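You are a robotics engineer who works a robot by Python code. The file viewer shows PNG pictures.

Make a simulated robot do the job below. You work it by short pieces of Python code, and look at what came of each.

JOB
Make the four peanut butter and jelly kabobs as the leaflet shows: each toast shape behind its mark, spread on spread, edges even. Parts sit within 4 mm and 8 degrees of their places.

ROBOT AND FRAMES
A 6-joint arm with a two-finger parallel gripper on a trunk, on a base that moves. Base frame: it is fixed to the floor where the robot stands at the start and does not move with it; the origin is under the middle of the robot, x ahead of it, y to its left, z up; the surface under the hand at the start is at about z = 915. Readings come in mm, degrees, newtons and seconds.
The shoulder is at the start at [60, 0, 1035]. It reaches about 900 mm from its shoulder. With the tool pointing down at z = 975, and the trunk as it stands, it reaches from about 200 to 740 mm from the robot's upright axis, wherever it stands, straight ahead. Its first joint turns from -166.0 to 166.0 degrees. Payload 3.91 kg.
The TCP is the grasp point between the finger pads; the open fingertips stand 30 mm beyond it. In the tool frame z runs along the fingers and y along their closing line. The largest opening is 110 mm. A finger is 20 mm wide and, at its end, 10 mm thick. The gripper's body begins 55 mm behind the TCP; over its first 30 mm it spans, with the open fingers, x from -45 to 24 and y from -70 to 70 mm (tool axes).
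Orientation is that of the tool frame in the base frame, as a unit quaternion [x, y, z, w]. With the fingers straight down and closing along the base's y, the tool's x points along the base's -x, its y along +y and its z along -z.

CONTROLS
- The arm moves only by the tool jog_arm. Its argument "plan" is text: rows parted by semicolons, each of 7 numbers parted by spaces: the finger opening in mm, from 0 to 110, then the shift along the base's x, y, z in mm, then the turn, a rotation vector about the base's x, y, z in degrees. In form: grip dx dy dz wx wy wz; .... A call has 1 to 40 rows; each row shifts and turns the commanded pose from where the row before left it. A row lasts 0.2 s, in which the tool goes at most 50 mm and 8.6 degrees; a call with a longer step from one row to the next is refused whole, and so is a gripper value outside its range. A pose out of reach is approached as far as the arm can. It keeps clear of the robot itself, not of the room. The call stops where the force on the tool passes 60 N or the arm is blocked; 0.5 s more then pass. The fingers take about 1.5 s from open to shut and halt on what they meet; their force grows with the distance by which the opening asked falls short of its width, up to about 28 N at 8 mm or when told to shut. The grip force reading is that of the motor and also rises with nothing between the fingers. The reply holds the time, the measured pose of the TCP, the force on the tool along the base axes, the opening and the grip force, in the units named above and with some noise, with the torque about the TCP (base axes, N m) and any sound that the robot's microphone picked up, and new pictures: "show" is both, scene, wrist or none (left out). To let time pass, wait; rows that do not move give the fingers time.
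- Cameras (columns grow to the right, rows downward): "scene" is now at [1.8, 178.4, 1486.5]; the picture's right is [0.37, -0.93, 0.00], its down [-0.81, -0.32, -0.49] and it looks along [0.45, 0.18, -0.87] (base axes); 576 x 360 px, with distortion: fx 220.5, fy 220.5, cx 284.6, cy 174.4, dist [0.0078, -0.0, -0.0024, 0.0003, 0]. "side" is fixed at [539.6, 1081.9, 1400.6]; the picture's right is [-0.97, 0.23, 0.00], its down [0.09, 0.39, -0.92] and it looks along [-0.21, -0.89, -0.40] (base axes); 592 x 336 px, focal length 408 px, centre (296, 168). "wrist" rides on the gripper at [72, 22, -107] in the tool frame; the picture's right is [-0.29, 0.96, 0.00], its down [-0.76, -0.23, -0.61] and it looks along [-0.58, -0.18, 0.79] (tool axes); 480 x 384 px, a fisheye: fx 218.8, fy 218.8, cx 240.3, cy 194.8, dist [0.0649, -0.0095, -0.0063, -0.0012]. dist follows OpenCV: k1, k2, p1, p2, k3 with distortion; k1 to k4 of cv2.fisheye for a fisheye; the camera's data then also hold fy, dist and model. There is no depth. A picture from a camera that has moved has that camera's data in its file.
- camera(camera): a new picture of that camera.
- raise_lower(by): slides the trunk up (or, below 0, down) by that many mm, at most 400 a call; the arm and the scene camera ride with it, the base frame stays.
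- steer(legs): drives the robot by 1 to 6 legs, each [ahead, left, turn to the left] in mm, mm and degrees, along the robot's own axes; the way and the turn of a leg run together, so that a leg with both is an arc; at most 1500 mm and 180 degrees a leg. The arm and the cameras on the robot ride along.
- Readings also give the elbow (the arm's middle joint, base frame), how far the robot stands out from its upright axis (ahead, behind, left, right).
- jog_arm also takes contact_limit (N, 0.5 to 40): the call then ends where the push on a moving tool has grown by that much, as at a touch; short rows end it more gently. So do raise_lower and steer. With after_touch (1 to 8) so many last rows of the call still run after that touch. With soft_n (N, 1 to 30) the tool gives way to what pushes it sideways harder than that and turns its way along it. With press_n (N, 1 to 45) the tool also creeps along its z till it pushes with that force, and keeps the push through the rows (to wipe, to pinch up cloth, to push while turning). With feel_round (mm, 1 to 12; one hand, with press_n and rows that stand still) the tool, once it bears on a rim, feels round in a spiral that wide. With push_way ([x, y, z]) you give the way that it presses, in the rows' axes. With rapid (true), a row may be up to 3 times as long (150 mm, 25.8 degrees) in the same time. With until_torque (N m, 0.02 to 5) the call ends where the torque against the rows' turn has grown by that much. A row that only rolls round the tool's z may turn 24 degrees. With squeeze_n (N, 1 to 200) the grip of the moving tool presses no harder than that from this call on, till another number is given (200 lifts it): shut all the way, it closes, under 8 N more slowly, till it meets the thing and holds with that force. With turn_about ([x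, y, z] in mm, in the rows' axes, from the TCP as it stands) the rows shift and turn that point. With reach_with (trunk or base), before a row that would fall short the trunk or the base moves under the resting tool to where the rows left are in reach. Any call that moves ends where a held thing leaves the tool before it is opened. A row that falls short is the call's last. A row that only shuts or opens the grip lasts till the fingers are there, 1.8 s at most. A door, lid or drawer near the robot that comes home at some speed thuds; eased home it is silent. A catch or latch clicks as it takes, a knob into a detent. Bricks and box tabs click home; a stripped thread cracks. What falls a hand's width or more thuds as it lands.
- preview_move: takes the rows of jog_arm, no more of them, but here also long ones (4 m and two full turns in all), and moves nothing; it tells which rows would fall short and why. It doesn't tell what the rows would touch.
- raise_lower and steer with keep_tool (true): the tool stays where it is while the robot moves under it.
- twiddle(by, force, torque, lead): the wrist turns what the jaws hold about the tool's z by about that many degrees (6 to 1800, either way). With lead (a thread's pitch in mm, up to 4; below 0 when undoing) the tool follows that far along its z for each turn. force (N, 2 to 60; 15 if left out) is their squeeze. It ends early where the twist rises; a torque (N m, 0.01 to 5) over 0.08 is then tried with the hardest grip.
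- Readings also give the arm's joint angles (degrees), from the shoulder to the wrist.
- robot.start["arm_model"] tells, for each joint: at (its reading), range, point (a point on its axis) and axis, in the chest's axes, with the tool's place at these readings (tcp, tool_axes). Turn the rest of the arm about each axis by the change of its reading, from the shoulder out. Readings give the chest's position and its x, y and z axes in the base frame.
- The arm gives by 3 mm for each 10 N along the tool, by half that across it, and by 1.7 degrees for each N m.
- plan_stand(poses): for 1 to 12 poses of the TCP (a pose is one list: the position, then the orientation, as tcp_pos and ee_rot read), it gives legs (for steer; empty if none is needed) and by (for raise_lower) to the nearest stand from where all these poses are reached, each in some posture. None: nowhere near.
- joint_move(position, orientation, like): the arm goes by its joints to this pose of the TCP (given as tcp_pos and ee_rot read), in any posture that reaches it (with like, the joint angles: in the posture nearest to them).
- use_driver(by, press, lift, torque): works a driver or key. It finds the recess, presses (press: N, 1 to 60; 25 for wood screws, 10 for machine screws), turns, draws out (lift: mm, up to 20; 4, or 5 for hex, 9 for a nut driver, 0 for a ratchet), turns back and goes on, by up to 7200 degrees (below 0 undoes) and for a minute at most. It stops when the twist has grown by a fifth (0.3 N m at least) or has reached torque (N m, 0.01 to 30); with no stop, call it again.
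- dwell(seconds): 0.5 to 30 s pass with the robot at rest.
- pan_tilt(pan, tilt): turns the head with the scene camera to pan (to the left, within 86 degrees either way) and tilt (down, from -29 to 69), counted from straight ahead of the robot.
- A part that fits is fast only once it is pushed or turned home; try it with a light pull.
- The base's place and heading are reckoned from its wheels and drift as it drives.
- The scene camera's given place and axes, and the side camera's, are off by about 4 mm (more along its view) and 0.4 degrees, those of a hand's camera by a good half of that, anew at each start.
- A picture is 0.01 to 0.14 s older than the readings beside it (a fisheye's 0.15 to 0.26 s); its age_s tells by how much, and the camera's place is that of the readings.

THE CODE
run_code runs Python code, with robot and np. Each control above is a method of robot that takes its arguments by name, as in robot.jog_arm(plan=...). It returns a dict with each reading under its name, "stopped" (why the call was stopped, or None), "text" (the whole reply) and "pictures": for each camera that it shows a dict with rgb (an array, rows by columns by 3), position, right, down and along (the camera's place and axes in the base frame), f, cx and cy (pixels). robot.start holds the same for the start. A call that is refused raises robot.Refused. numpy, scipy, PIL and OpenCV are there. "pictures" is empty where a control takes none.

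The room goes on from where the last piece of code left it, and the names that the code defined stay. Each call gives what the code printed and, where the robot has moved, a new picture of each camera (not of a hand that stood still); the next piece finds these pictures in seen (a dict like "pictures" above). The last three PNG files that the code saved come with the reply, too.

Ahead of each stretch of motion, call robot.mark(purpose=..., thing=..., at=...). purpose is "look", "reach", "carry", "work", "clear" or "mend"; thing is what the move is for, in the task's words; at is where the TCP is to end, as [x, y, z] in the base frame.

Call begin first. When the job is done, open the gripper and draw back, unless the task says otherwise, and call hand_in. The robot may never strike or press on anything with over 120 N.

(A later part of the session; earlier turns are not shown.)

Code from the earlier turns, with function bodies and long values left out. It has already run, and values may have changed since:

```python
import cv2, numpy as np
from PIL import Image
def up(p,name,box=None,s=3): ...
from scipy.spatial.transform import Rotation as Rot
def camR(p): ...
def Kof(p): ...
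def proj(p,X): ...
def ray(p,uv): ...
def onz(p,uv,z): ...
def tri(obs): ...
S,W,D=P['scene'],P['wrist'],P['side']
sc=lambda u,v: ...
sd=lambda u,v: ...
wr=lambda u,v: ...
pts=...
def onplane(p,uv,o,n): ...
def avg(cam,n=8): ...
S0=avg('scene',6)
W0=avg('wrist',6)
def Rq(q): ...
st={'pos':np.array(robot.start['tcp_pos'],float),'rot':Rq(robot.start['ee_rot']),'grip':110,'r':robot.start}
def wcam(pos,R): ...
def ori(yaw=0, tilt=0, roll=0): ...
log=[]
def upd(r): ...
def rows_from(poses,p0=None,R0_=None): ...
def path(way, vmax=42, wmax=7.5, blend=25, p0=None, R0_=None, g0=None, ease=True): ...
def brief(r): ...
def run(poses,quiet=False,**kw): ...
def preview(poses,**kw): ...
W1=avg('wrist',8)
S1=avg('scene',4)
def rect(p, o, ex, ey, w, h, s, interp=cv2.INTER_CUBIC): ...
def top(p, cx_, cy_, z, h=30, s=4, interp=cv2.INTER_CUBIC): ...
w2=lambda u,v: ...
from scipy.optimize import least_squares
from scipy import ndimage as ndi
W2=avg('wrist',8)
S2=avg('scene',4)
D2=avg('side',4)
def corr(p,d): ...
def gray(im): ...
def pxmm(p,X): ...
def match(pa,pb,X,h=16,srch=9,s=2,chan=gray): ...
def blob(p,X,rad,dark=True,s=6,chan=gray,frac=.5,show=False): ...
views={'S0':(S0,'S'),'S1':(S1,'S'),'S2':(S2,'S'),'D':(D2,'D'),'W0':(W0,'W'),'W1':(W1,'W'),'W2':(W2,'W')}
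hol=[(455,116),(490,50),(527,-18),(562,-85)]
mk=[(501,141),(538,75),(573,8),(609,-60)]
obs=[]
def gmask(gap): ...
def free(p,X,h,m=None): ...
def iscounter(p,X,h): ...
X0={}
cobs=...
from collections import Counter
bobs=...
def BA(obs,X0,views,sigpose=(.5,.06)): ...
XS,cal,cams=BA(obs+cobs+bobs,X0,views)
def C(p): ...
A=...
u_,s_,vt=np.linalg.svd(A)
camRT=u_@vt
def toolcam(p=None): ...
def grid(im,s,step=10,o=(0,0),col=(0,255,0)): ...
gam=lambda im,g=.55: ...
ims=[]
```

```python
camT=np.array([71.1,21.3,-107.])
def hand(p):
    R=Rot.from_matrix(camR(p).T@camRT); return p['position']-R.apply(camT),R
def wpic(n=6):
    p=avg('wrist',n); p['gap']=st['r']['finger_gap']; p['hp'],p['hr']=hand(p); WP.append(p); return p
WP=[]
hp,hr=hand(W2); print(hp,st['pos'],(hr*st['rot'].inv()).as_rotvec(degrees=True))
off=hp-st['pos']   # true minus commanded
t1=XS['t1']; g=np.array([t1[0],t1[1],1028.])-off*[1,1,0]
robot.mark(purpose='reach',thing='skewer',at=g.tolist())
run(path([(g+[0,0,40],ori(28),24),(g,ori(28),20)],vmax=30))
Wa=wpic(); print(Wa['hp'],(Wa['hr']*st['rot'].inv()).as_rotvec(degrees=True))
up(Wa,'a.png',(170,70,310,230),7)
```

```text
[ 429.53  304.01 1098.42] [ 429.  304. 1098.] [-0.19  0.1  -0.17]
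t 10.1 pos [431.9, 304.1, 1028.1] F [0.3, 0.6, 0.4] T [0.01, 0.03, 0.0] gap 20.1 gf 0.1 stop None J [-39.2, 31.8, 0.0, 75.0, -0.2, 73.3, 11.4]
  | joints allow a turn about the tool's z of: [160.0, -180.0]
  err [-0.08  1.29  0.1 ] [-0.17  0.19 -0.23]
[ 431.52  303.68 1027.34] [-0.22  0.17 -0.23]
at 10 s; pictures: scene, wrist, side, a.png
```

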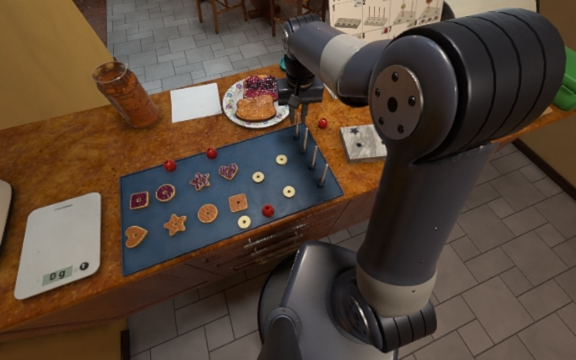

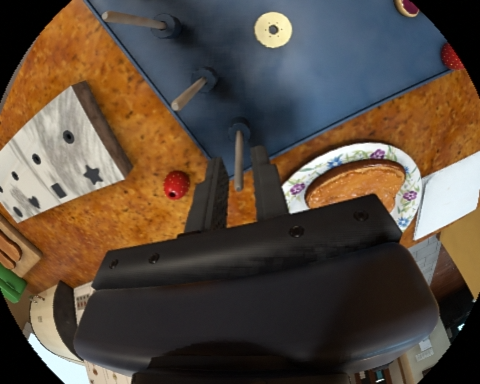

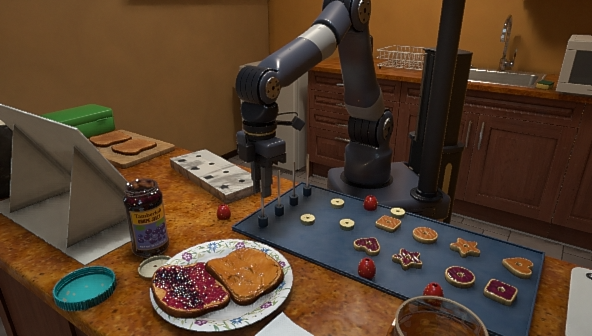

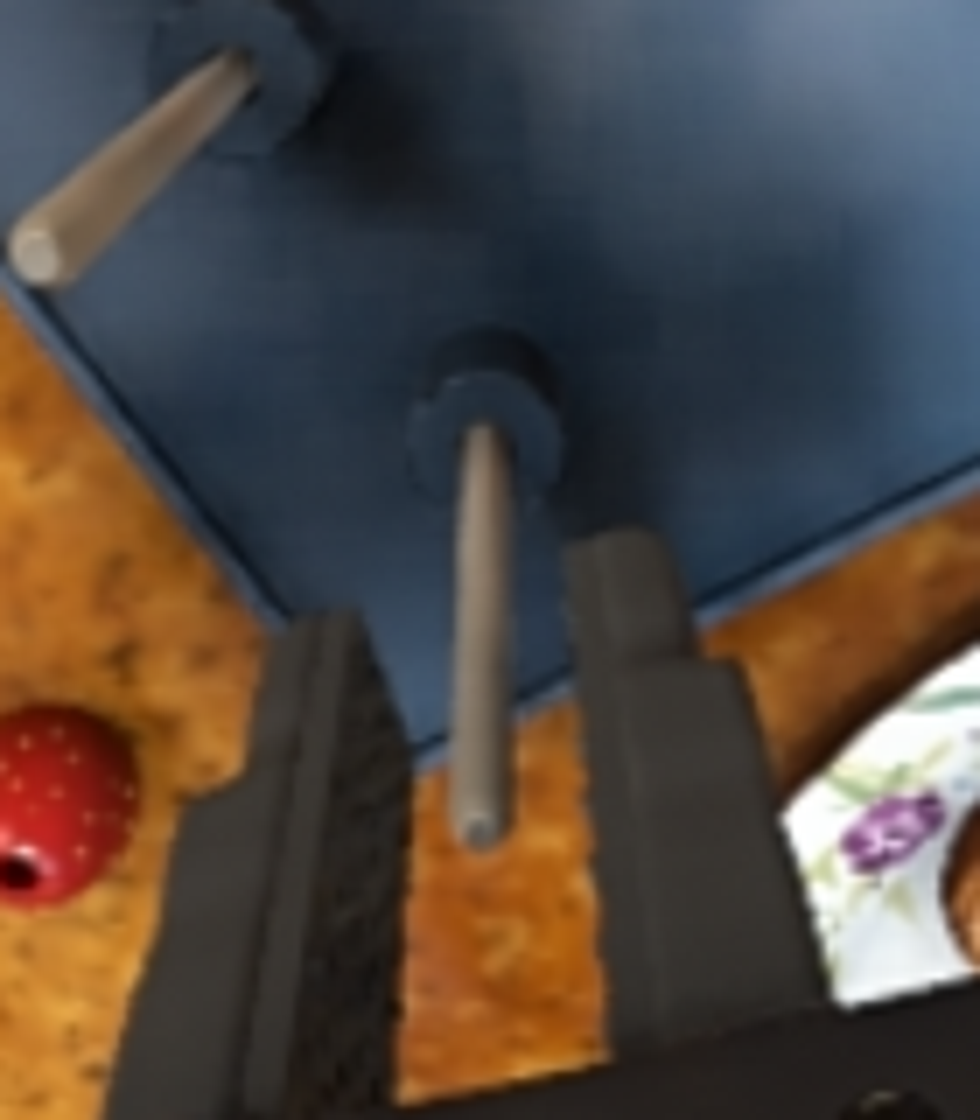

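```python
def cr(box,s): return lambda u,v:(box[0]+(u+.5)/s-.5,box[1]+(v+.5)/s-.5)
wa=cr((170,70),7)
def intool(p,X): return p['hr'].inv().apply(np.array(X)-p['hp'])
cW0,cW2,cWa,cS,cD=C(W0),C(W2),C(Wa),C(S0),C(D2)
T1,e_=tri([(cW2,w2(592,580)),(cWa,wa(481,830))]); print(T1,e_,intool(Wa,T1))
T2,e_=tri([(cW2,w2(428,355)),(cWa,wa(38,255))]); print(T2,e_)
B1,e_=tri([(cW2,w2(595,461)),(cWa,wa(486,440)),(cD,sd(789,384))]); print(B1,e_,intool(Wa,B1))
B2,e_=tri([(cW2,w2(484,298)),(cWa,wa(231,74)),(cD,sd(838,351))]); print(B2,e_)
B3,e_=tri([(cW2,w2(365,128)),(cD,sd(881,321))]); print(B3,e_)
print(onz(cD,[sd(921,293)],B1[2]),onz(cW0,[wr(221,442)],B1[2]))
for k in('b1',):
    for p in (cWa,cW2,cW0): print(blob(p,XS[k],24,dark=False,chan=lambda im:im[...,0].astype(np.float32),frac=.6))
for i in (0,1): print(blob(cWa,XS['h%d'%i],14),XS['h%d'%i])
```

```text
[ 436.54  303.95 1022.7 ] [0.3, 0.3] [-4.58 -2.09  4.62]
[ 393.59  259.22 1011.92] [0.5, 0.5]
[432.79 303.14 938.83] [0.9, 1.3, 0.4] [-1.25 -0.9  88.51]
[388.71 262.79 939.56] [0.9, 0.8, 0.2]
[344.79 221.72 939.74] [0.3, 0.3]
[[300.05 177.48 938.83]] [[298.7  181.87 938.83]]
(array([334.08, 313.74, 933.27]), np.float64(30.75853893260356))
(array([334.08, 313.65, 933.27]), np.float64(31.1958238448553))
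(array([333.47, 312.53, 933.27]), np.float64(31.854374607322956))
(array([456.39, 117.29, 945.04]), np.float64(15.636411364321509)) [459.12 112.46 945.04]
(array([491.65,  50.73, 945.04]), np.float64(15.606979158724565)) [495.37  44.46 945.04]
at 10 s; pictures: none, as the robot has not moved
```

```python
def settle(n=6,t=.5):
    r=robot.dwell(seconds=t); upd(r); return wpic(n)
Wa=settle(); brief(st['r']); print(Wa['hp'],(Wa['hr']*st['rot'].inv()).as_rotvec(degrees=True)); cWa=C(Wa)
for i in (0,1): print(blob(cWa,XS['h%d'%i],14),XS['h%d'%i])
print(blob(cWa,XS['b1'],24,dark=False,chan=lambda im:im[...,0].astype(np.float32),frac=.6))
a=cv2.resize(Wa['rgb'][70:230,170:280],None,fx=7,fy=7,interpolation=cv2.INTER_CUBIC); b=cv2.resize(W2['rgb'][10:170,140:260],None,fx=7,fy=7,interpolation=cv2.INTER_CUBIC)
Image.fromarray(gam(np.hstack([a,b]),.7)).save('a.png')
```

```text
t 10.6 pos [431.6, 303.1, 1028.5] F [-0.3, 0.4, 0.1] T [-0.01, 0.01, 0.01] gap 20.1 gf 0.0 stop None J [-39.2, 31.8, 0.0, 75.0, -0.2, 73.3, 11.4]
  | mean force: [-0.28, 0.01, 0.02]
[ 431.49  303.54 1027.89] [-0.18  0.13 -0.23]
(array([457.78, 114.94, 945.04]), np.float64(15.810735718165374)) [459.12 112.46 945.04]
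(array([493.48,  47.5 , 945.04]), np.float64(15.833089378017826)) [495.37  44.46 945.04]
(array([333.49, 314.5 , 933.27]), np.float64(31.232648464272003))
at 11 s; pictures: scene, wrist, side, a.png
```

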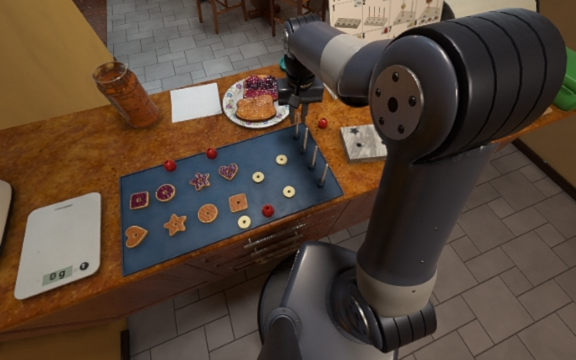

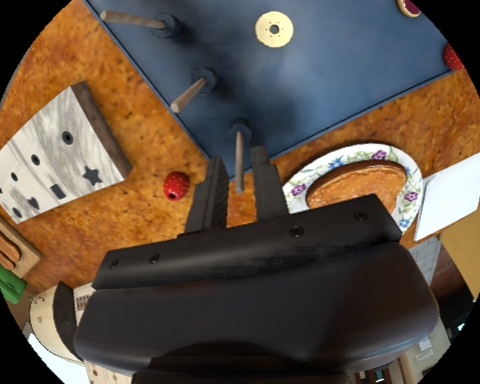

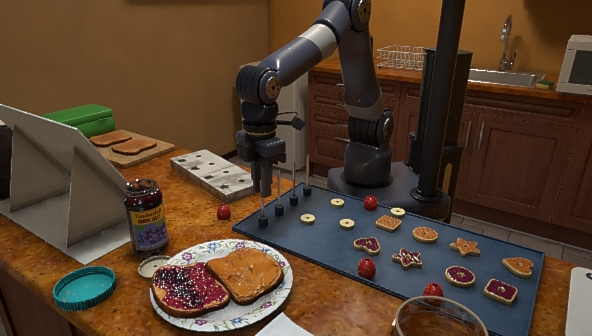

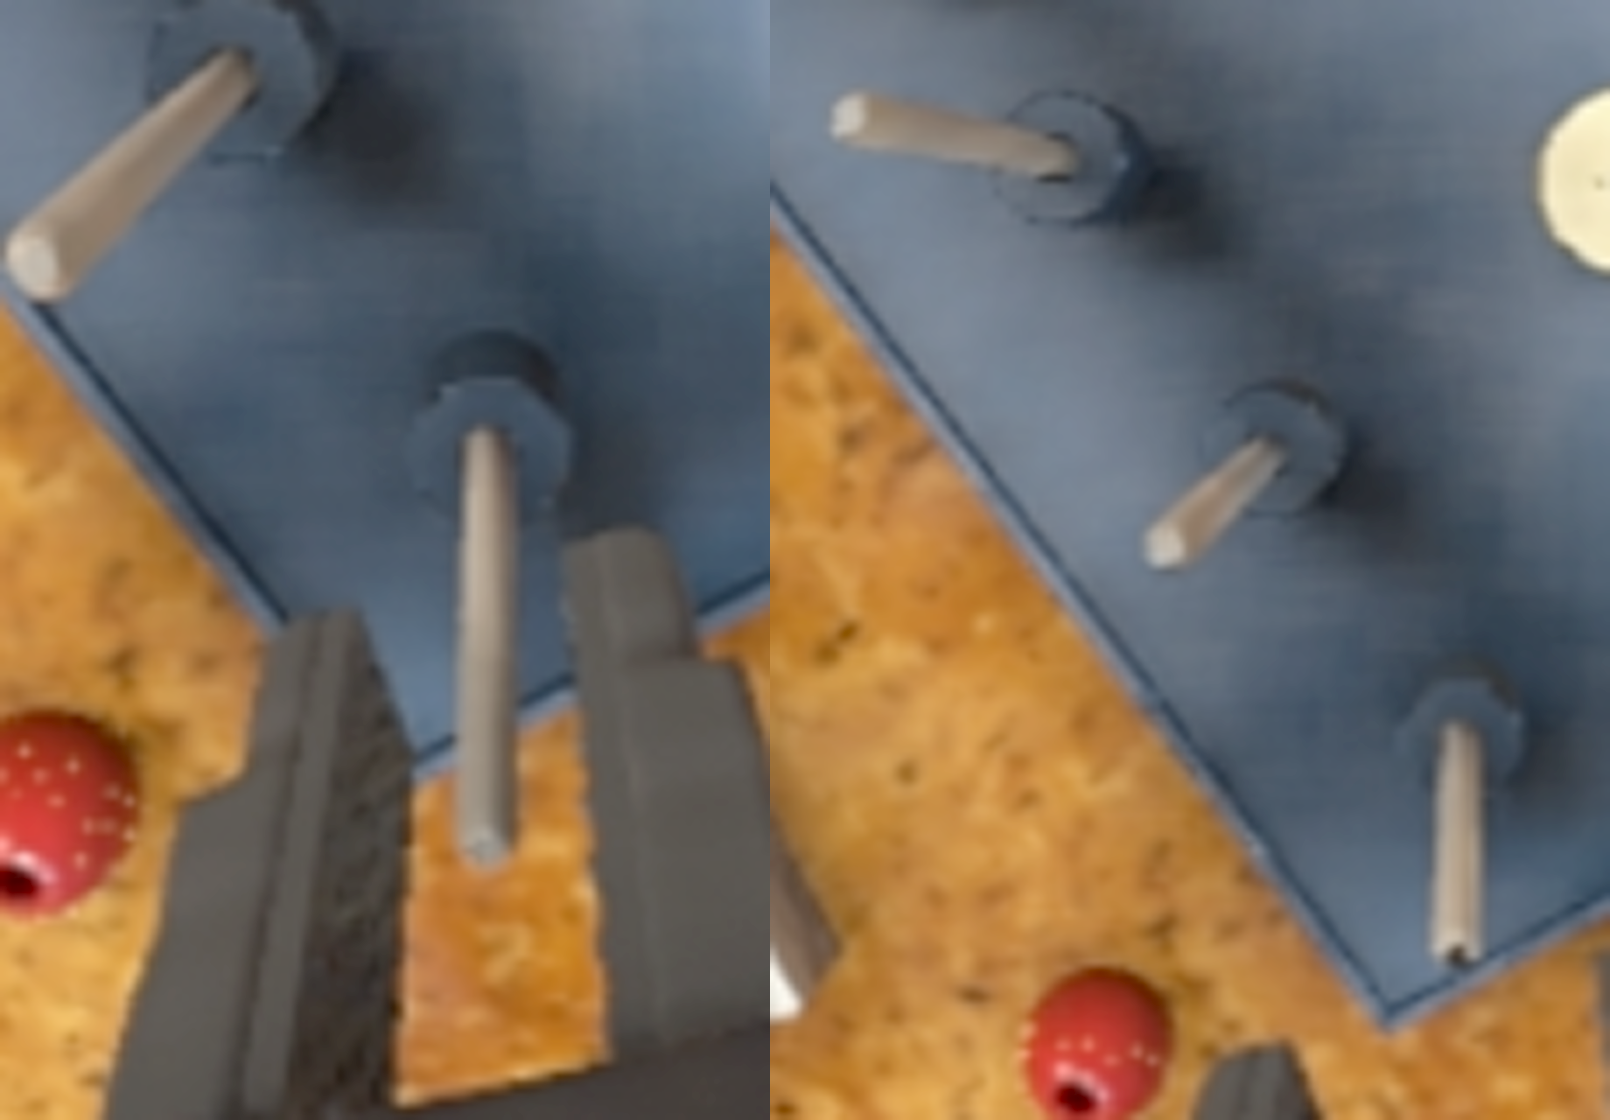

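```python
OBS=obs+cobs+[o for o in bobs if not(o[0][0]=='t' and o[1]=='W2')]
REF={}
for o in cobs: REF[o[0]]=(o[1],o[2])     # last entry of each is the reference view
redch=lambda im:im[...,0].astype(np.float32)
static_b={'b1','b2','b3','b4'}; openholes={0,1,2,3}
def feats(p,name,extra_mask=None):
    cp=C(p); m=gmask(p['gap']); out=[]
    if extra_mask is not None: m=m|extra_mask
    for n,(rv,ruv) in REF.items():
        X=XS[n]
        if not free(cp,X,22,m) or pxmm(cp,X)[1]<.22 or not iscounter(cp,X,18): continue
        Xr=onz(cams[rv],[ruv],X[2])[0]
        uv,c=match(cams[rv],cp,Xr,18,7)
        if c>.8: out.append((n,name,uv,.4))
    for i in range(4):
        for k,rad in(('h',13),('m',16)):
            if k=='h' and i not in openholes: continue
            X=XS[k+str(i)]
            if free(cp,X,rad,m) and pxmm(cp,X)[1]>.22:
                Xb,dia=blob(cp,X,rad)
                if np.linalg.norm(Xb-X)<6 and abs(dia-(15 if k=='h' else 22.5))<2.5: out.append((k+str(i),name,proj(cp,Xb)[0],.3))
    for n in static_b:
        X=XS[n]
        if free(cp,X,20,m) and ray(cp,proj(cp,X))[0][2]<-.9:
            Xb,dia=blob(cp,X,24,dark=False,chan=redch,frac=.6)
            if np.linalg.norm(Xb-X)<5: out.append((n,name,proj(cp,Xb)[0],.5))
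    return out
def localize(p,o,sig=(1.,.12)):
    X=np.array([XS[a[0]] for a in o]); U=np.array([a[2] for a in o]); cp=C(p)
    f=lambda d: np.concatenate([((proj(corr(cp,d),X)-U)/.2).ravel(),d/([sig[0]]*3+[sig[1]]*3)])
    s=least_squares(f,np.zeros(6),loss='soft_l1'); q=corr(cp,s.x)
    print('loc n',len(o),'shift',q['position']-cp['position'],'rot',s.x[3:],'med px',np.median(np.linalg.norm(proj(cp,X)-U,axis=1)).round(2),'->',np.median(np.linalg.norm(proj(q,X)-U,axis=1)).round(2))
    return q
o=feats(Wa,'Wa'); q=localize(Wa,o)
views['Wa']=(Wa,'W'); OBS+=o
ca=cr((170,70),7); cb=lambda u,v:cr((140,10),7)(u-770,v)
OBS+=[('t1','Wa',np.array(ca(485,843)),.4),('t1','W2',np.array(cb(1457,948)),.4),('t2','Wa',np.array(ca(36,264)),.4),('t2','W2',np.array(cb(1166,547)),.4),('t3','W2',np.array(cb(850,116)),.4)]
OBS+=[('s1','Wa',np.array(ca(490,449)),.4),('s1','W2',np.array(cb(1461,738)),.4),('s1','D',np.array(sd(789,384)),.6),('s2','W2',np.array(cb(1266,453)),.4),('s2','Wa',np.array(ca(233,76)),.5),('s2','D',np.array(sd(838,351)),.6),('s3','W2',np.array(cb(1057,157)),.4),('s3','D',np.array(sd(881,321)),.6)]
XS.update(s1=B1,s2=B2,s3=B3)
XS,cal,cams=BA(OBS,XS,views,(1.,.1))
for n in XS:
    if n[0]!='c': print(n,XS[n])
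```

```text
loc n 34 shift [ 0.6  -0.99  1.11] rot [ 0.01 -0.05 -0.07] med px 1.21 -> 0.06
W [ 0.82 -0.81 -3.31 -0.08 -0.01  0.21] +- [1.18 1.19 1.43 0.1  0.1  0.1 ]
S [ 4.57 -1.23  2.53 -0.31  0.08  0.03]
D [-0.12  1.79 -1.09 -0.11 -0.2  -0.17]
planes [914.5  944.66 932.8 ] [1.54 1.52 1.7 ]
D 51 med px 0.09 
S0 4 med px 0.26 
S1 77 med px 0.08 
W0 52 med px 0.05 [ 0.75 -0.42 -0.21 -0.03  0.04  0.01]
W1 16 med px 0.09 [-0.01  0.13 -0.15 -0.01  0.    0.03]
W2 68 med px 0.04 [ 0.3  -0.61  0.18  0.   -0.02  0.04]
Wa 38 med px 0.04 [-0.67  0.54 -0.35  0.01 -0.03 -0.04]
b1 [333.71 313.4  932.8 ]
b2 [254.93 353.42 932.8 ]
b3 [244.45 255.47 932.8 ]
b4 [122.58 331.48 932.81]
h0 [459.14 112.21 944.66]
h1 [495.33  44.07 944.66]
h2 [531.56 -24.15 944.65]
h3 [567.21 -92.85 944.66]
m0 [506.91 137.25 944.66]
m1 [542.9   69.3  944.66]
m2 [578.78  -0.33 944.66]
m3 [615.77 -67.85 944.66]
s1 [433.62 302.79 938.84]
s2 [389.25 261.81 938.8 ]
s3 [344.59 220.96 938.91]
t1 [ 432.39  302.7  1032.42]
t2 [ 388.9   262.27 1032.09]
t3 [ 344.59  222.43 1033.92]
t4 [ 300.99  181.5  1033.89]
at 11 s; pictures: none, as the robot has not moved
```

```python
def hold(n=2,g=None): return [(st['pos'].copy(),st['rot'],st['grip'] if g is None else g)]*n
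def still(pp,n=2): return pp+[pp[-1]]*n
def grip(g,**kw): return run(hold(1,g),**kw)
grip(0)
h=XS['h3']; tgt=np.array([h[0]-.7,h[1]-.3,1064])
robot.mark(purpose='carry',thing='skewer',at=[h[0],h[1],1030])
p0=st['pos'].copy()
pp=path([(p0+[0,0,28],ori(28),0)],vmax=14,ease=False)
pp+=path([(p0+[0,0,58],ori(28),0),(tgt+[-12,35,18],ori(28),0),(tgt,ori(28),0)],p0=pp[-1][0],blend=15)
run(still(pp,3))
Wb=wpic(); up(Wb,'a.png',(180,60,300,200),8)
```

```text
t 11.1 pos [431.7, 303.0, 1028.8] F [-0.6, 0.7, 0.1] T [0.05, -0.01, 0.03] gap 5.2 gf 28.3 stop None J [-39.2, 31.8, 0.0, 74.9, -0.2, 73.4, 11.4]
  | mean force: [-0.13, 0.4, 0.02]
  | joints allow a turn about the tool's z of: [160.0, -180.0]
  err [-0.28  0.19  0.8 ] [-0.25  0.06 -0.23]
t 15.4 pos [565.8, -94.3, 1065.4] F [-0.5, 0.0, 0.1] T [0.01, -0.02, 0.0] gap 5.1 gf 28.3 stop None J [10.5, 35.3, 0.0, 63.1, -0.1, 81.6, -38.3]
  | mean force: [0.04, -0.04, -0.23]
  | joints allow a turn about the tool's z of: [210.0, -130.0]
  err [-0.71 -1.15  1.4 ] [-0.06  0.22 -0.12]
at 15 s; pictures: scene, wrist, side, a.png
```

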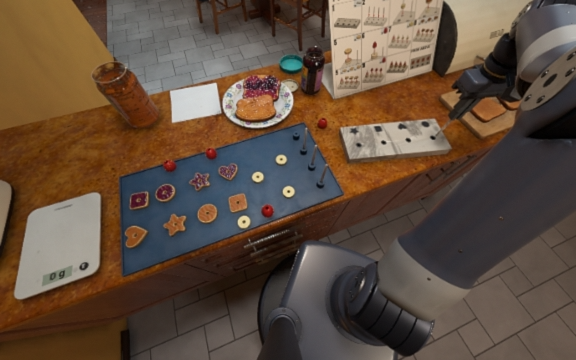

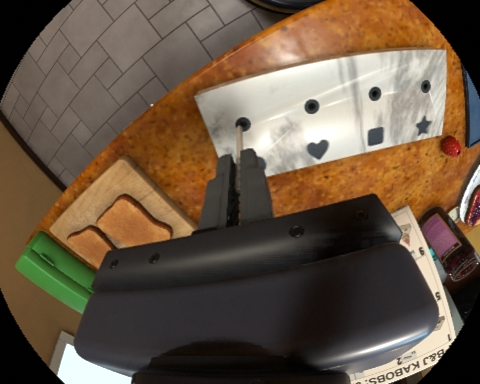

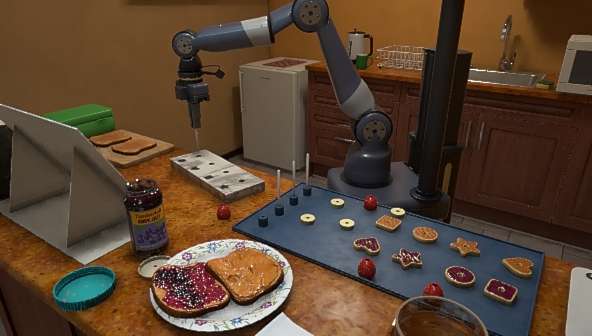

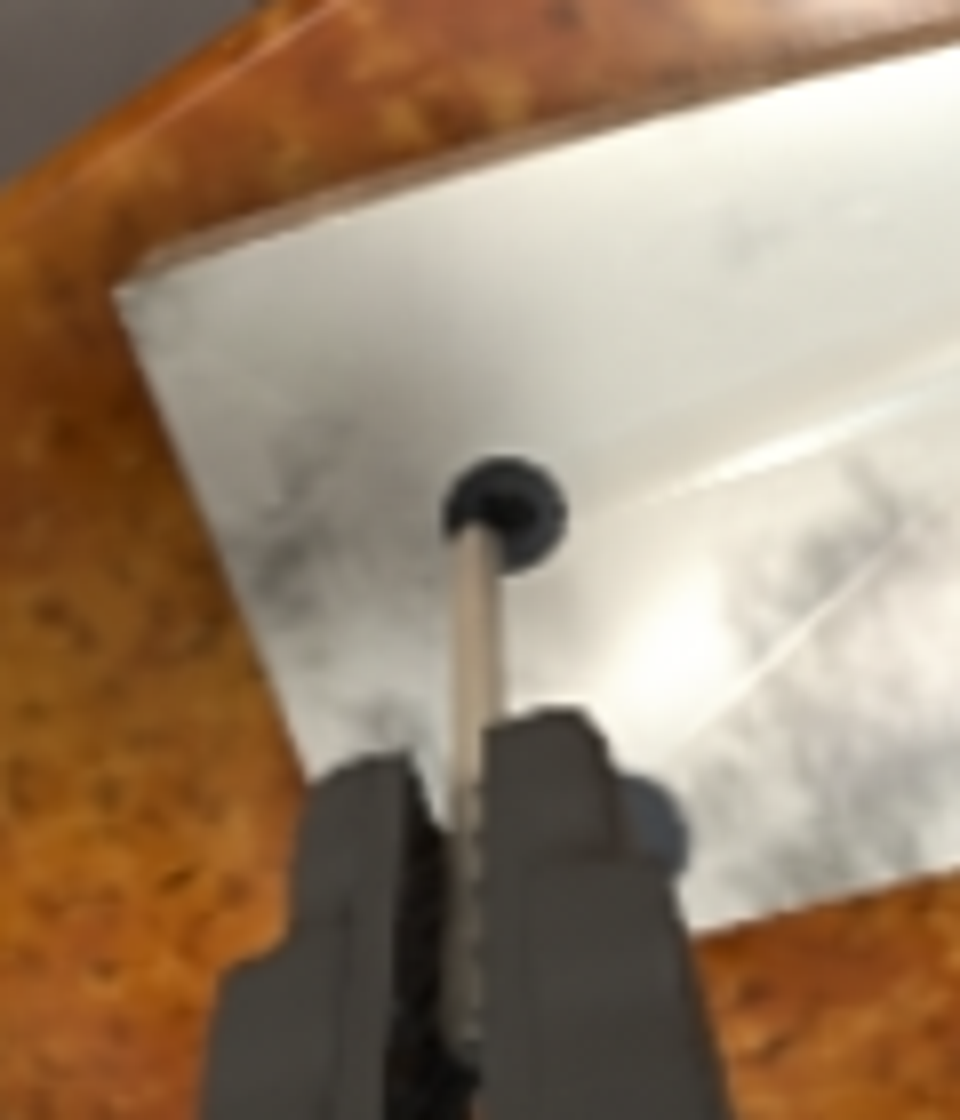

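```python
openholes={0,1,2}
o=feats(Wb,'Wb'); q=localize(Wb,o)
Sb=avg('scene',4); Db=avg('side',4)
def zoom(p,box,s,g=1): return gam(cv2.resize(p['rgb'][box[1]:box[3],box[0]:box[2]],None,fx=s,fy=s,interpolation=cv2.INTER_CUBIC),g)
Image.fromarray(np.hstack([zoom(Sb,(420,105,470,155),14),zoom(Db,(180,120,215,170),14),zoom(Wb,(225,110,260,160),14)])).save('a.png')
print(Wb['hp'],Sb['position'])
def ringfit(cp,X,rad=7.3,s=8,excl=None):
    # circle fit on the outer edge of a dark ring
    X=np.array(X,float)
    for it in range(2):
        g=gray(top(cp,X[0],X[1],X[2],14,s)); n=g.shape[0]; c=(n-1)/2; E=[]
        for a in np.radians(np.arange(0,360,6)):
            rr=np.arange(4,11,.125); v=ndi.map_coordinates(g,[c+rr*s*np.sin(a),c+rr*s*np.cos(a)],order=1)
            lo,hi=v[:8].min(),v[-8:].mean()
            if hi-lo<50 or v[:8].max()>lo+.3*(hi-lo): continue
            k=np.argmax(v>(lo+hi)/2); r_=np.interp((lo+hi)/2,v[k-1:k+1],rr[k-1:k+1]); E.append((r_*np.cos(a),r_*np.sin(a)))
        E=np.array(E); z=least_squares(lambda w:np.hypot(*(E-w[:2]).T)-w[2],[0,0,rad],loss='soft_l1',f_scale=.15).x
        X=X+[-z[1],-z[0],0]
    return X,2*z[2],len(E)
print(ringfit(q,XS['h3']+[1,1,0]),XS['h3'])
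```

```text
loc n 22 shift [-0.54 -1.62  0.37] rot [ 0.04 -0.    0.06] med px 0.47 -> 0.08
[ 566.35  -94.19 1064.75] [   2.9  177.4 1486.6]
(array([567.55, -92.15, 944.66]), np.float64(16.380241417305783), 53) [567.21 -92.85 944.66]
at 15 s; pictures: a.png
```

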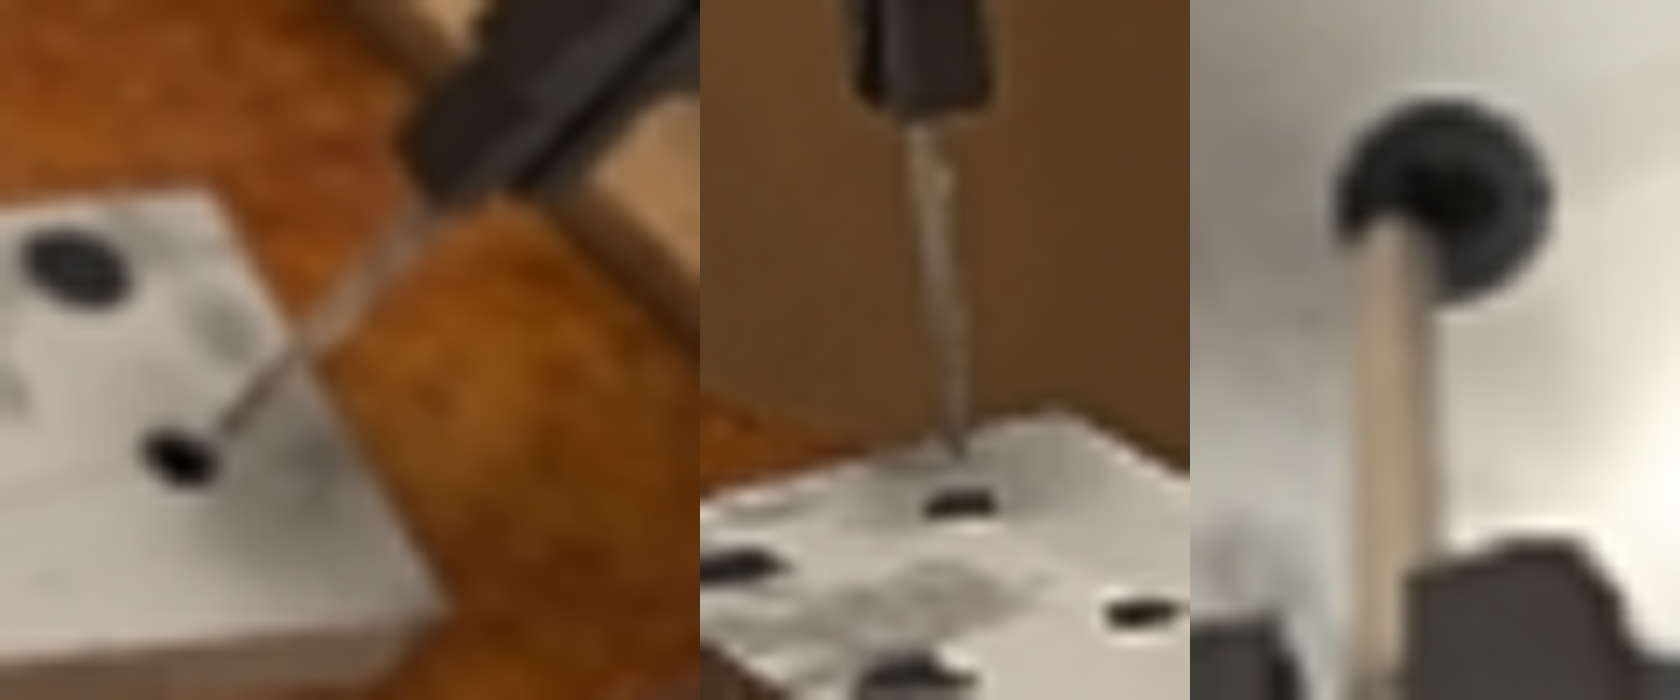

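```python
def locfix(p,names=('h0','h1','h2','m0','m1','m2','m3')):
    # shift the fixed/head camera so that the stand's features fall on the map
    cp=C(p); o=[]
    for n in names:
        Xb,dia=blob(cp,XS[n],13 if n[0]=='h' else 16)
        if np.linalg.norm(Xb-XS[n])<4: o.append(Xb-XS[n])
    d=np.median(o,0); print(' fix',len(o),d); cp['position']=cp['position']-d; return cp
cSb=locfix(Sb); cDb=locfix(Db)
E,e_=tri([(cSb,cr((420,105),14)(225,430)),(cDb,cr((180,120),14)(260,450)),(q,cr((225,110),14)(202,245))]); print(E,e_)
def hand_c(q):
    tc=toolcam(); R=Rot.from_matrix(camR(q).T@camR(tc)); return q['position']-R.apply(tc['position']),R
hp,hr=hand_c(q); print(hp,hr.inv().apply(E-hp), st['pos'])
for z in(951,954,957): print(onz(q,[cr((225,110),14)(202,245)],z))
```

```text
fix 7 [-0.12  0.01  0.  ]
 fix 7 [-0.   -0.03  0.  ]
[566.86 -95.71 956.4 ] [0.3, 0.8, 0.8]
[ 565.72  -95.82 1065.07] [ -1.46  -0.65 108.66] [ 566.51  -93.15 1064.  ]
[[569.48 -95.8  951.  ]]
[[568.43 -95.99 954.  ]]
[[567.37 -96.18 957.  ]]
at 15 s; pictures: none, as the robot has not moved
```

```python
def rel(d,n=1,g=None,w=None):
    out=[]
    for k in range(1,n+1):
        R=st['rot'] if w is None else Rot.from_rotvec(np.array(w)*k/n,degrees=True)*st['rot']
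        out.append((st['pos']+np.array(d,float)*k/n,R,st['grip'] if g is None else g))
    return out
run(still(rel([.4,3.5,-7],2),3))
Wc=wpic(); o=feats(Wc,'Wc'); q=localize(Wc,o); hp,hr=hand_c(q); print(hp,Wc['hp'],'end',hp+hr.apply([-1.6,-.7,109]),ringfit(q,XS['h3']))
Image.fromarray(zoom(Wc,(220,105,265,160),14)).save('a.png')
```

```text
t 16.5 pos [566.3, -89.0, 1058.4] F [-0.7, 0.2, 0.1] T [-0.03, -0.02, 0.03] gap 5.1 gf 27.6 stop None J [10.0, 35.5, 0.0, 64.0, -0.1, 80.6, -37.8]
  | mean force: [-0.12, 0.04, -0.25]
  | joints allow a turn about the tool's z of: [210.0, -130.0]
  err [-0.61  0.65  1.4 ] [-0.06  0.22 -0.23]
loc n 21 shift [-0.4  -0.97  0.44] rot [0.   0.08 0.05] med px 0.37 -> 0.1
[ 565.84  -90.19 1057.65] [ 566.28  -89.41 1057.21] end [566.99 -90.07 948.64] (array([567.71, -92.06, 944.66]), np.float64(16.605006778855294), 51)
at 17 s; pictures: scene, wrist, side, a.png
```

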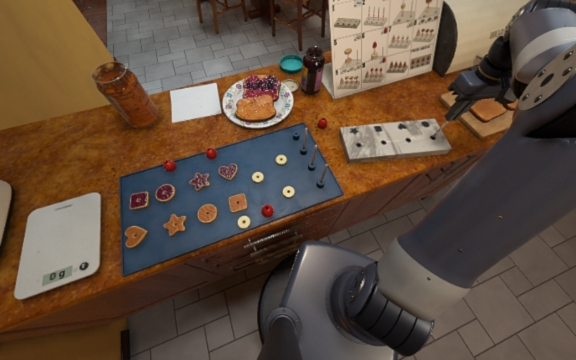

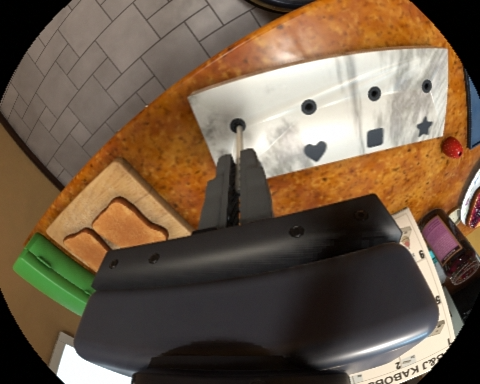

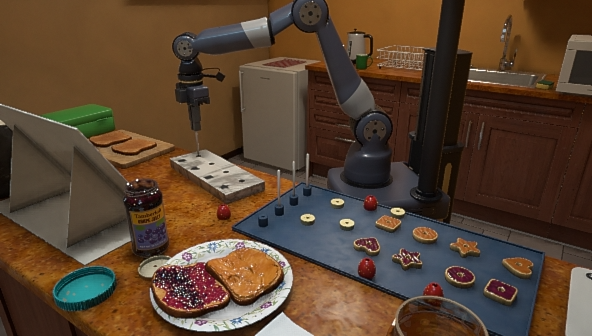

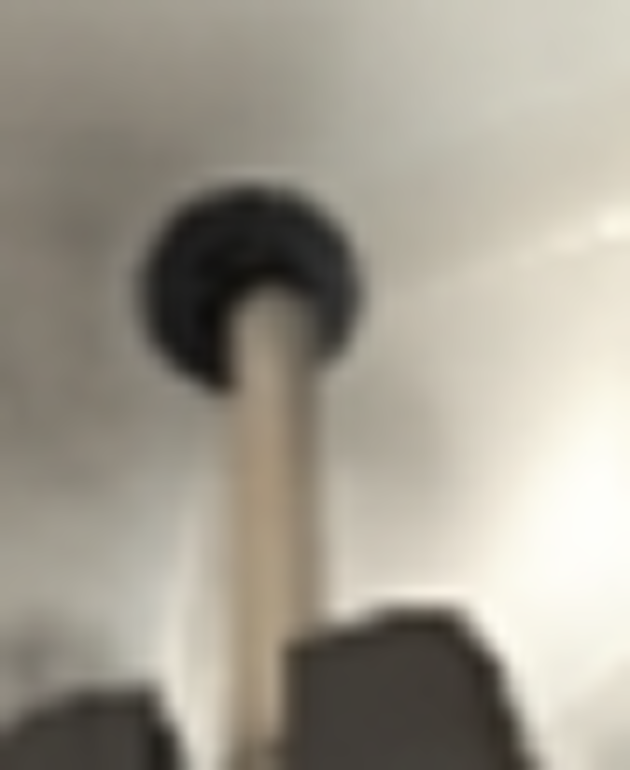

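```python
run(still(rel([.5,-1.2,-2],1),3))
Wc=wpic(); o=feats(Wc,'Wc'); q=localize(Wc,o); hp,hr=hand_c(q); en=hp+hr.apply([-1.6,-.7,109]); hc=ringfit(q,XS['h3'])[0]; print(hp,Wc['hp'],'end',en,hc)
if np.linalg.norm((en-hc)[:2])<1.3:
    run(rel([0,0,-30],10),contact_limit=5)
    Wc=wpic()
Image.fromarray(zoom(Wc,(220,105,265,160),14)).save('a.png')
```

```text
t 17.4 pos [566.3, -91.8, 1055.5] F [0.9, 0.4, -0.5] T [-0.02, 0.01, 0.01] gap 5.1 gf 28.2 stop None J [10.2, 35.8, 0.0, 63.9, -0.1, 80.4, -38.0]
  | mean force: [0.46, -0.17, 0.19]
  | joints allow a turn about the tool's z of: [210.0, -130.0]
  err [-1.11 -0.95  0.5 ] [-0.06  0.22 -0.12]
loc n 20 shift [ 0.31 -0.97  0.85] rot [0.02 0.06 0.07] med px 0.54 -> 0.08
[ 566.4   -92.26 1055.96] [ 566.14  -91.42 1055.13] end [567.7  -92.1  946.95] [567.68 -92.19 944.66]
t 19.9 pos [567.3, -90.9, 1033.1] F [-0.4, 0.7, -0.1] T [-0.01, -0.02, -0.01] gap 5.1 gf 27.7 stop stopped in row 10: the force on the tool changed by as much as was asked; the commanded pose now lies on the row's line, as far along as the tool got J [10.2, 36.8, 0.0, 66.4, -0.1, 76.9, -38.0]
  | joints allow a turn about the tool's z of: [210.0, -130.0]
  | stopped in row 10: the force on the tool changed by as much as was asked; the commanded pose now lies on the row's line, as far along as the tool got
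  err [0. 0. 0.] [0. 0. 0.]
at 20 s; pictures: scene, wrist, side, a.png
```

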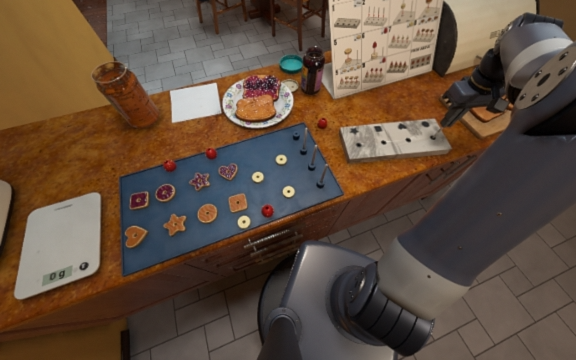

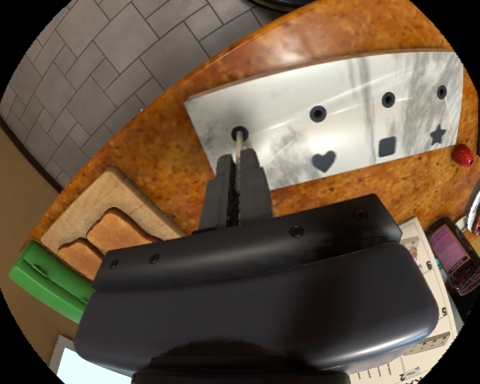

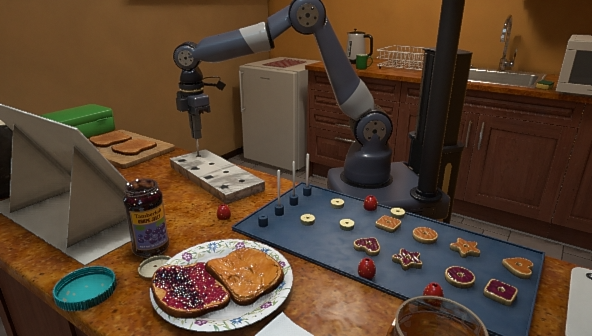

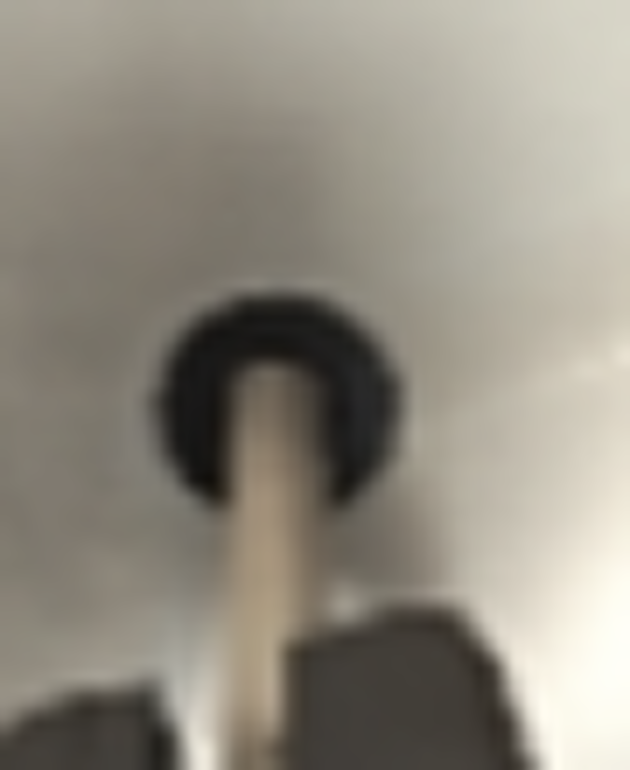

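```python
robot.mark(purpose='work',thing='skewer',at=st['pos'].tolist())
r=run(hold(5),press_n=15)
print(r['text'])
```

```text
t 21.1 pos [567.1, -90.9, 1033.0] F [-0.7, 0.7, 15.1] T [-0.02, 0.04, -0.04] gap 5.1 gf 28.5 stop None J [10.2, 36.8, 0.0, 66.4, -0.1, 76.7, -38.0]
  | mean force: [-1.04, 0.22, 12.4]
  | joints allow a turn about the tool's z of: [210.0, -130.0]
  err [-0.2  0.  -0.1] [-0.19 -0.17  0.03]
clock: 21.1
tcp_pos: [567.1, -90.9, 1033.0]
ee_rot: [-0.241, 0.97, -0.002, 0.0]
ft_force: [-0.7, 0.7, 15.1]
mean force: [-1.04, 0.22, 12.4]
torque: [-0.02, 0.04, -0.04]
finger_gap: 5.1
grip_force: 28.5
joint angles: [10.2, 36.8, 0.0, 66.4, -0.1, 76.7, -38.0]
elbow: [252.2, -34.3, 1344.2]
joints allow a turn about the tool's z of: [210.0, -130.0]
trunk travel left (down, up): [-475.0, 115.0]
robot x, y, heading: [-0.5, -0.1, -0.0]
stands out: [614.0, 296.0, 296.0, 296.0]
chest position: [-0.4, 1.4, 1034.2]
chest axes: [[1.0, 0.0, -0.0001], [0.0, 1.0, -0.0004], [0.0001, 0.0004, 1.0]]
head pan, tilt: [21.4, 60.9]
at 21 s; pictures: scene, wrist, side
```

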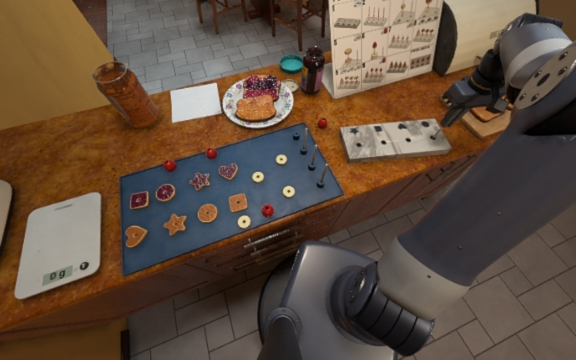

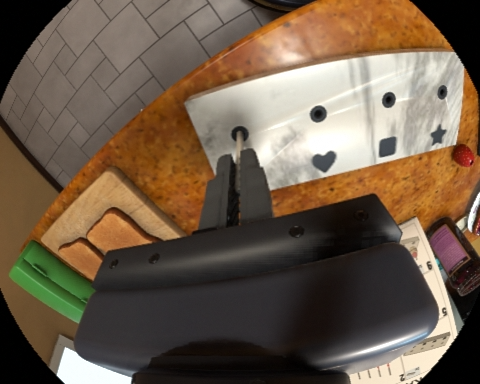

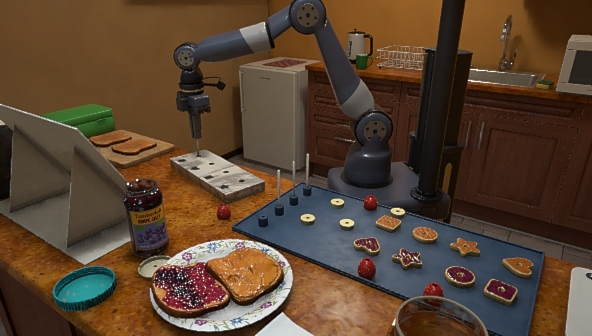

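```python
r=run(still(rel([0,0,6.5],2),2))
```

```text
t 21.9 pos [567.5, -90.9, 1033.0] F [-0.7, -0.4, 3.6] T [-0.02, 0.01, 0.03] gap 5.1 gf 27.9 stop None J [10.2, 36.8, 0.0, 66.3, -0.1, 76.9, -38.0]
  | mean force: [-0.14, 0.09, 3.61]
  | joints allow a turn about the tool's z of: [210.0, -130.0]
  err [ 0.2  0.  -6.6] [0.   0.   0.14]
at 22 s; pictures: scene, wrist, side
```

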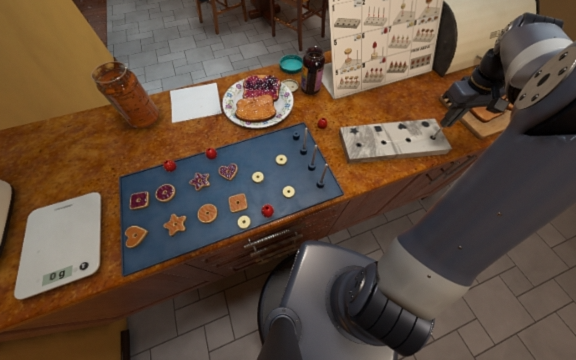

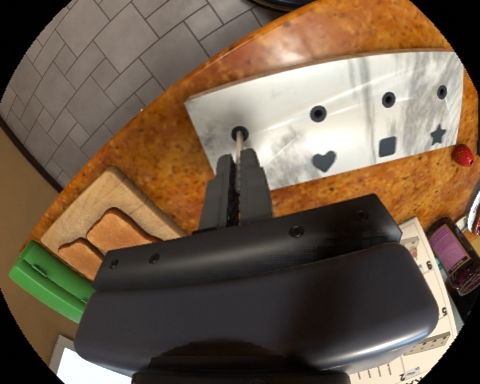

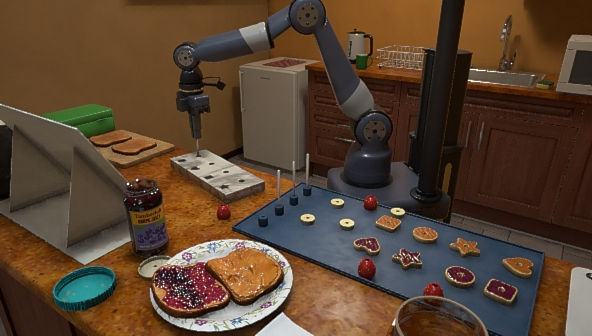

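```python
r=run(still(rel([0,0,4],2),2))
```

```text
t 22.8 pos [566.9, -91.6, 1036.4] F [-0.3, -0.7, 0.0] T [0.01, -0.03, 0.05] gap 5.1 gf 28.2 stop None J [10.2, 36.7, 0.0, 66.1, -0.1, 77.3, -38.0]
  | mean force: [-0.07, -0.35, -0.14]
  | joints allow a turn about the tool's z of: [210.0, -130.0]
  err [-0.4 -0.7 -7.2] [-0.14  0.08  0.14]
at 23 s; pictures: scene, wrist, side
```

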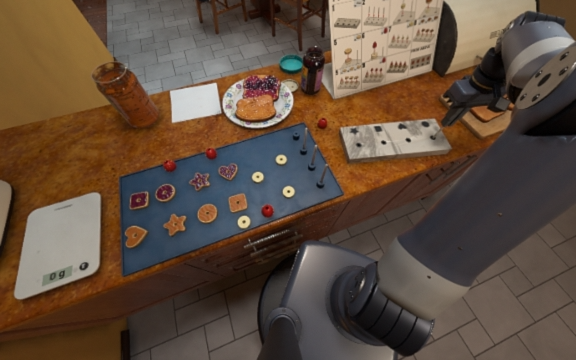

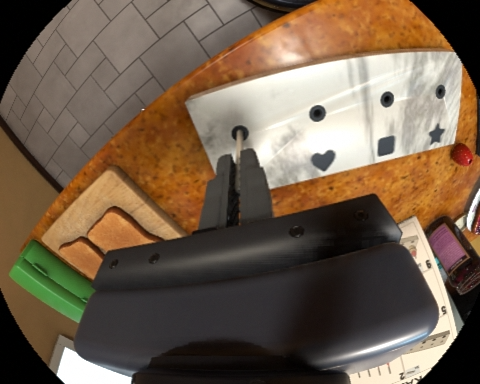

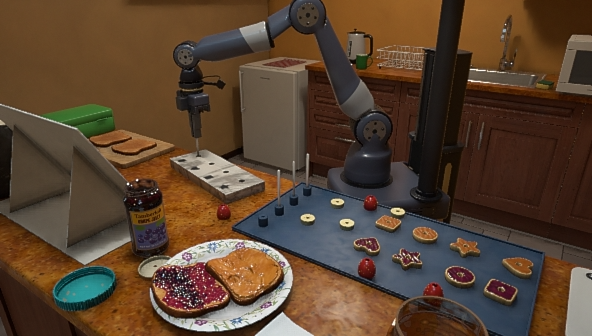

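```python
def resync(dz=0.):
    st['pos']=st['mpos']+[0,0,dz]
st['pos']=np.array([567.4,-90.9,1036.4]); st['rot']=ori(28)
robot.mark(purpose='carry',thing='skewer',at=[567,-91,1033])
run(rel([0,0,-4],2),quiet=True)
robot.mark(purpose='clear',thing='skewer',at=[567,-91,1080])
grip(22)
def to_skewer(xy):
    g=np.array([xy[0],xy[1],1028.]); p0=st['pos'].copy()
    robot.mark(purpose='reach',thing='skewer',at=g.tolist())
    pp=path([(np.array([p0[0],p0[1],1094]),ori(28),22),(g+[0,0,66],ori(28),22),(g,ori(28),22)],blend=18,vmax=40)
    run(still(pp,2)); p=wpic(); o=feats(p,'x'); q=localize(p,o); hp,hr=hand_c(q); print('hand',hp); return p,q,hp,hr
p,q,hp,hr=to_skewer((388.6,262.0))
Image.fromarray(zoom(p,(190,100,290,210),8)).save('a.png')
```

```text
t 24.0 pos [566.5, -90.5, 1031.5] F [-0.3, -0.8, -0.3] T [0.0, 0.0, 0.0] gap 22.1 gf 0.0 stop None J [10.2, 36.7, 0.0, 66.8, -0.1, 76.3, -38.0]
  | mean force: [-0.37, -0.2, 1.14]
  | joints allow a turn about the tool's z of: [210.0, -130.0]
  err [-0.9  0.4 -0.9] [-0.14  0.08 -0.23]
t 28.3 pos [388.9, 261.8, 1029.5] F [-0.2, 0.2, 0.8] T [-0.03, 0.01, -0.04] gap 22.1 gf 0.0 stop None J [-38.5, 23.1, 0.0, 87.7, -0.2, 69.1, 10.8]
  | mean force: [0.05, 0.16, -0.18]
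  | joints allow a turn about the tool's z of: [160.0, -180.0]
  err [ 0.3 -0.2  1.5] [-0.08 -0.14 -0.23]
loc n 27 shift [-0.86  0.86 -0.52] rot [ 0.1  -0.03  0.05] med px 1.18 -> 0.03
hand [ 388.02  261.22 1028.48]
at 28 s; pictures: scene, wrist, side, a.png
```

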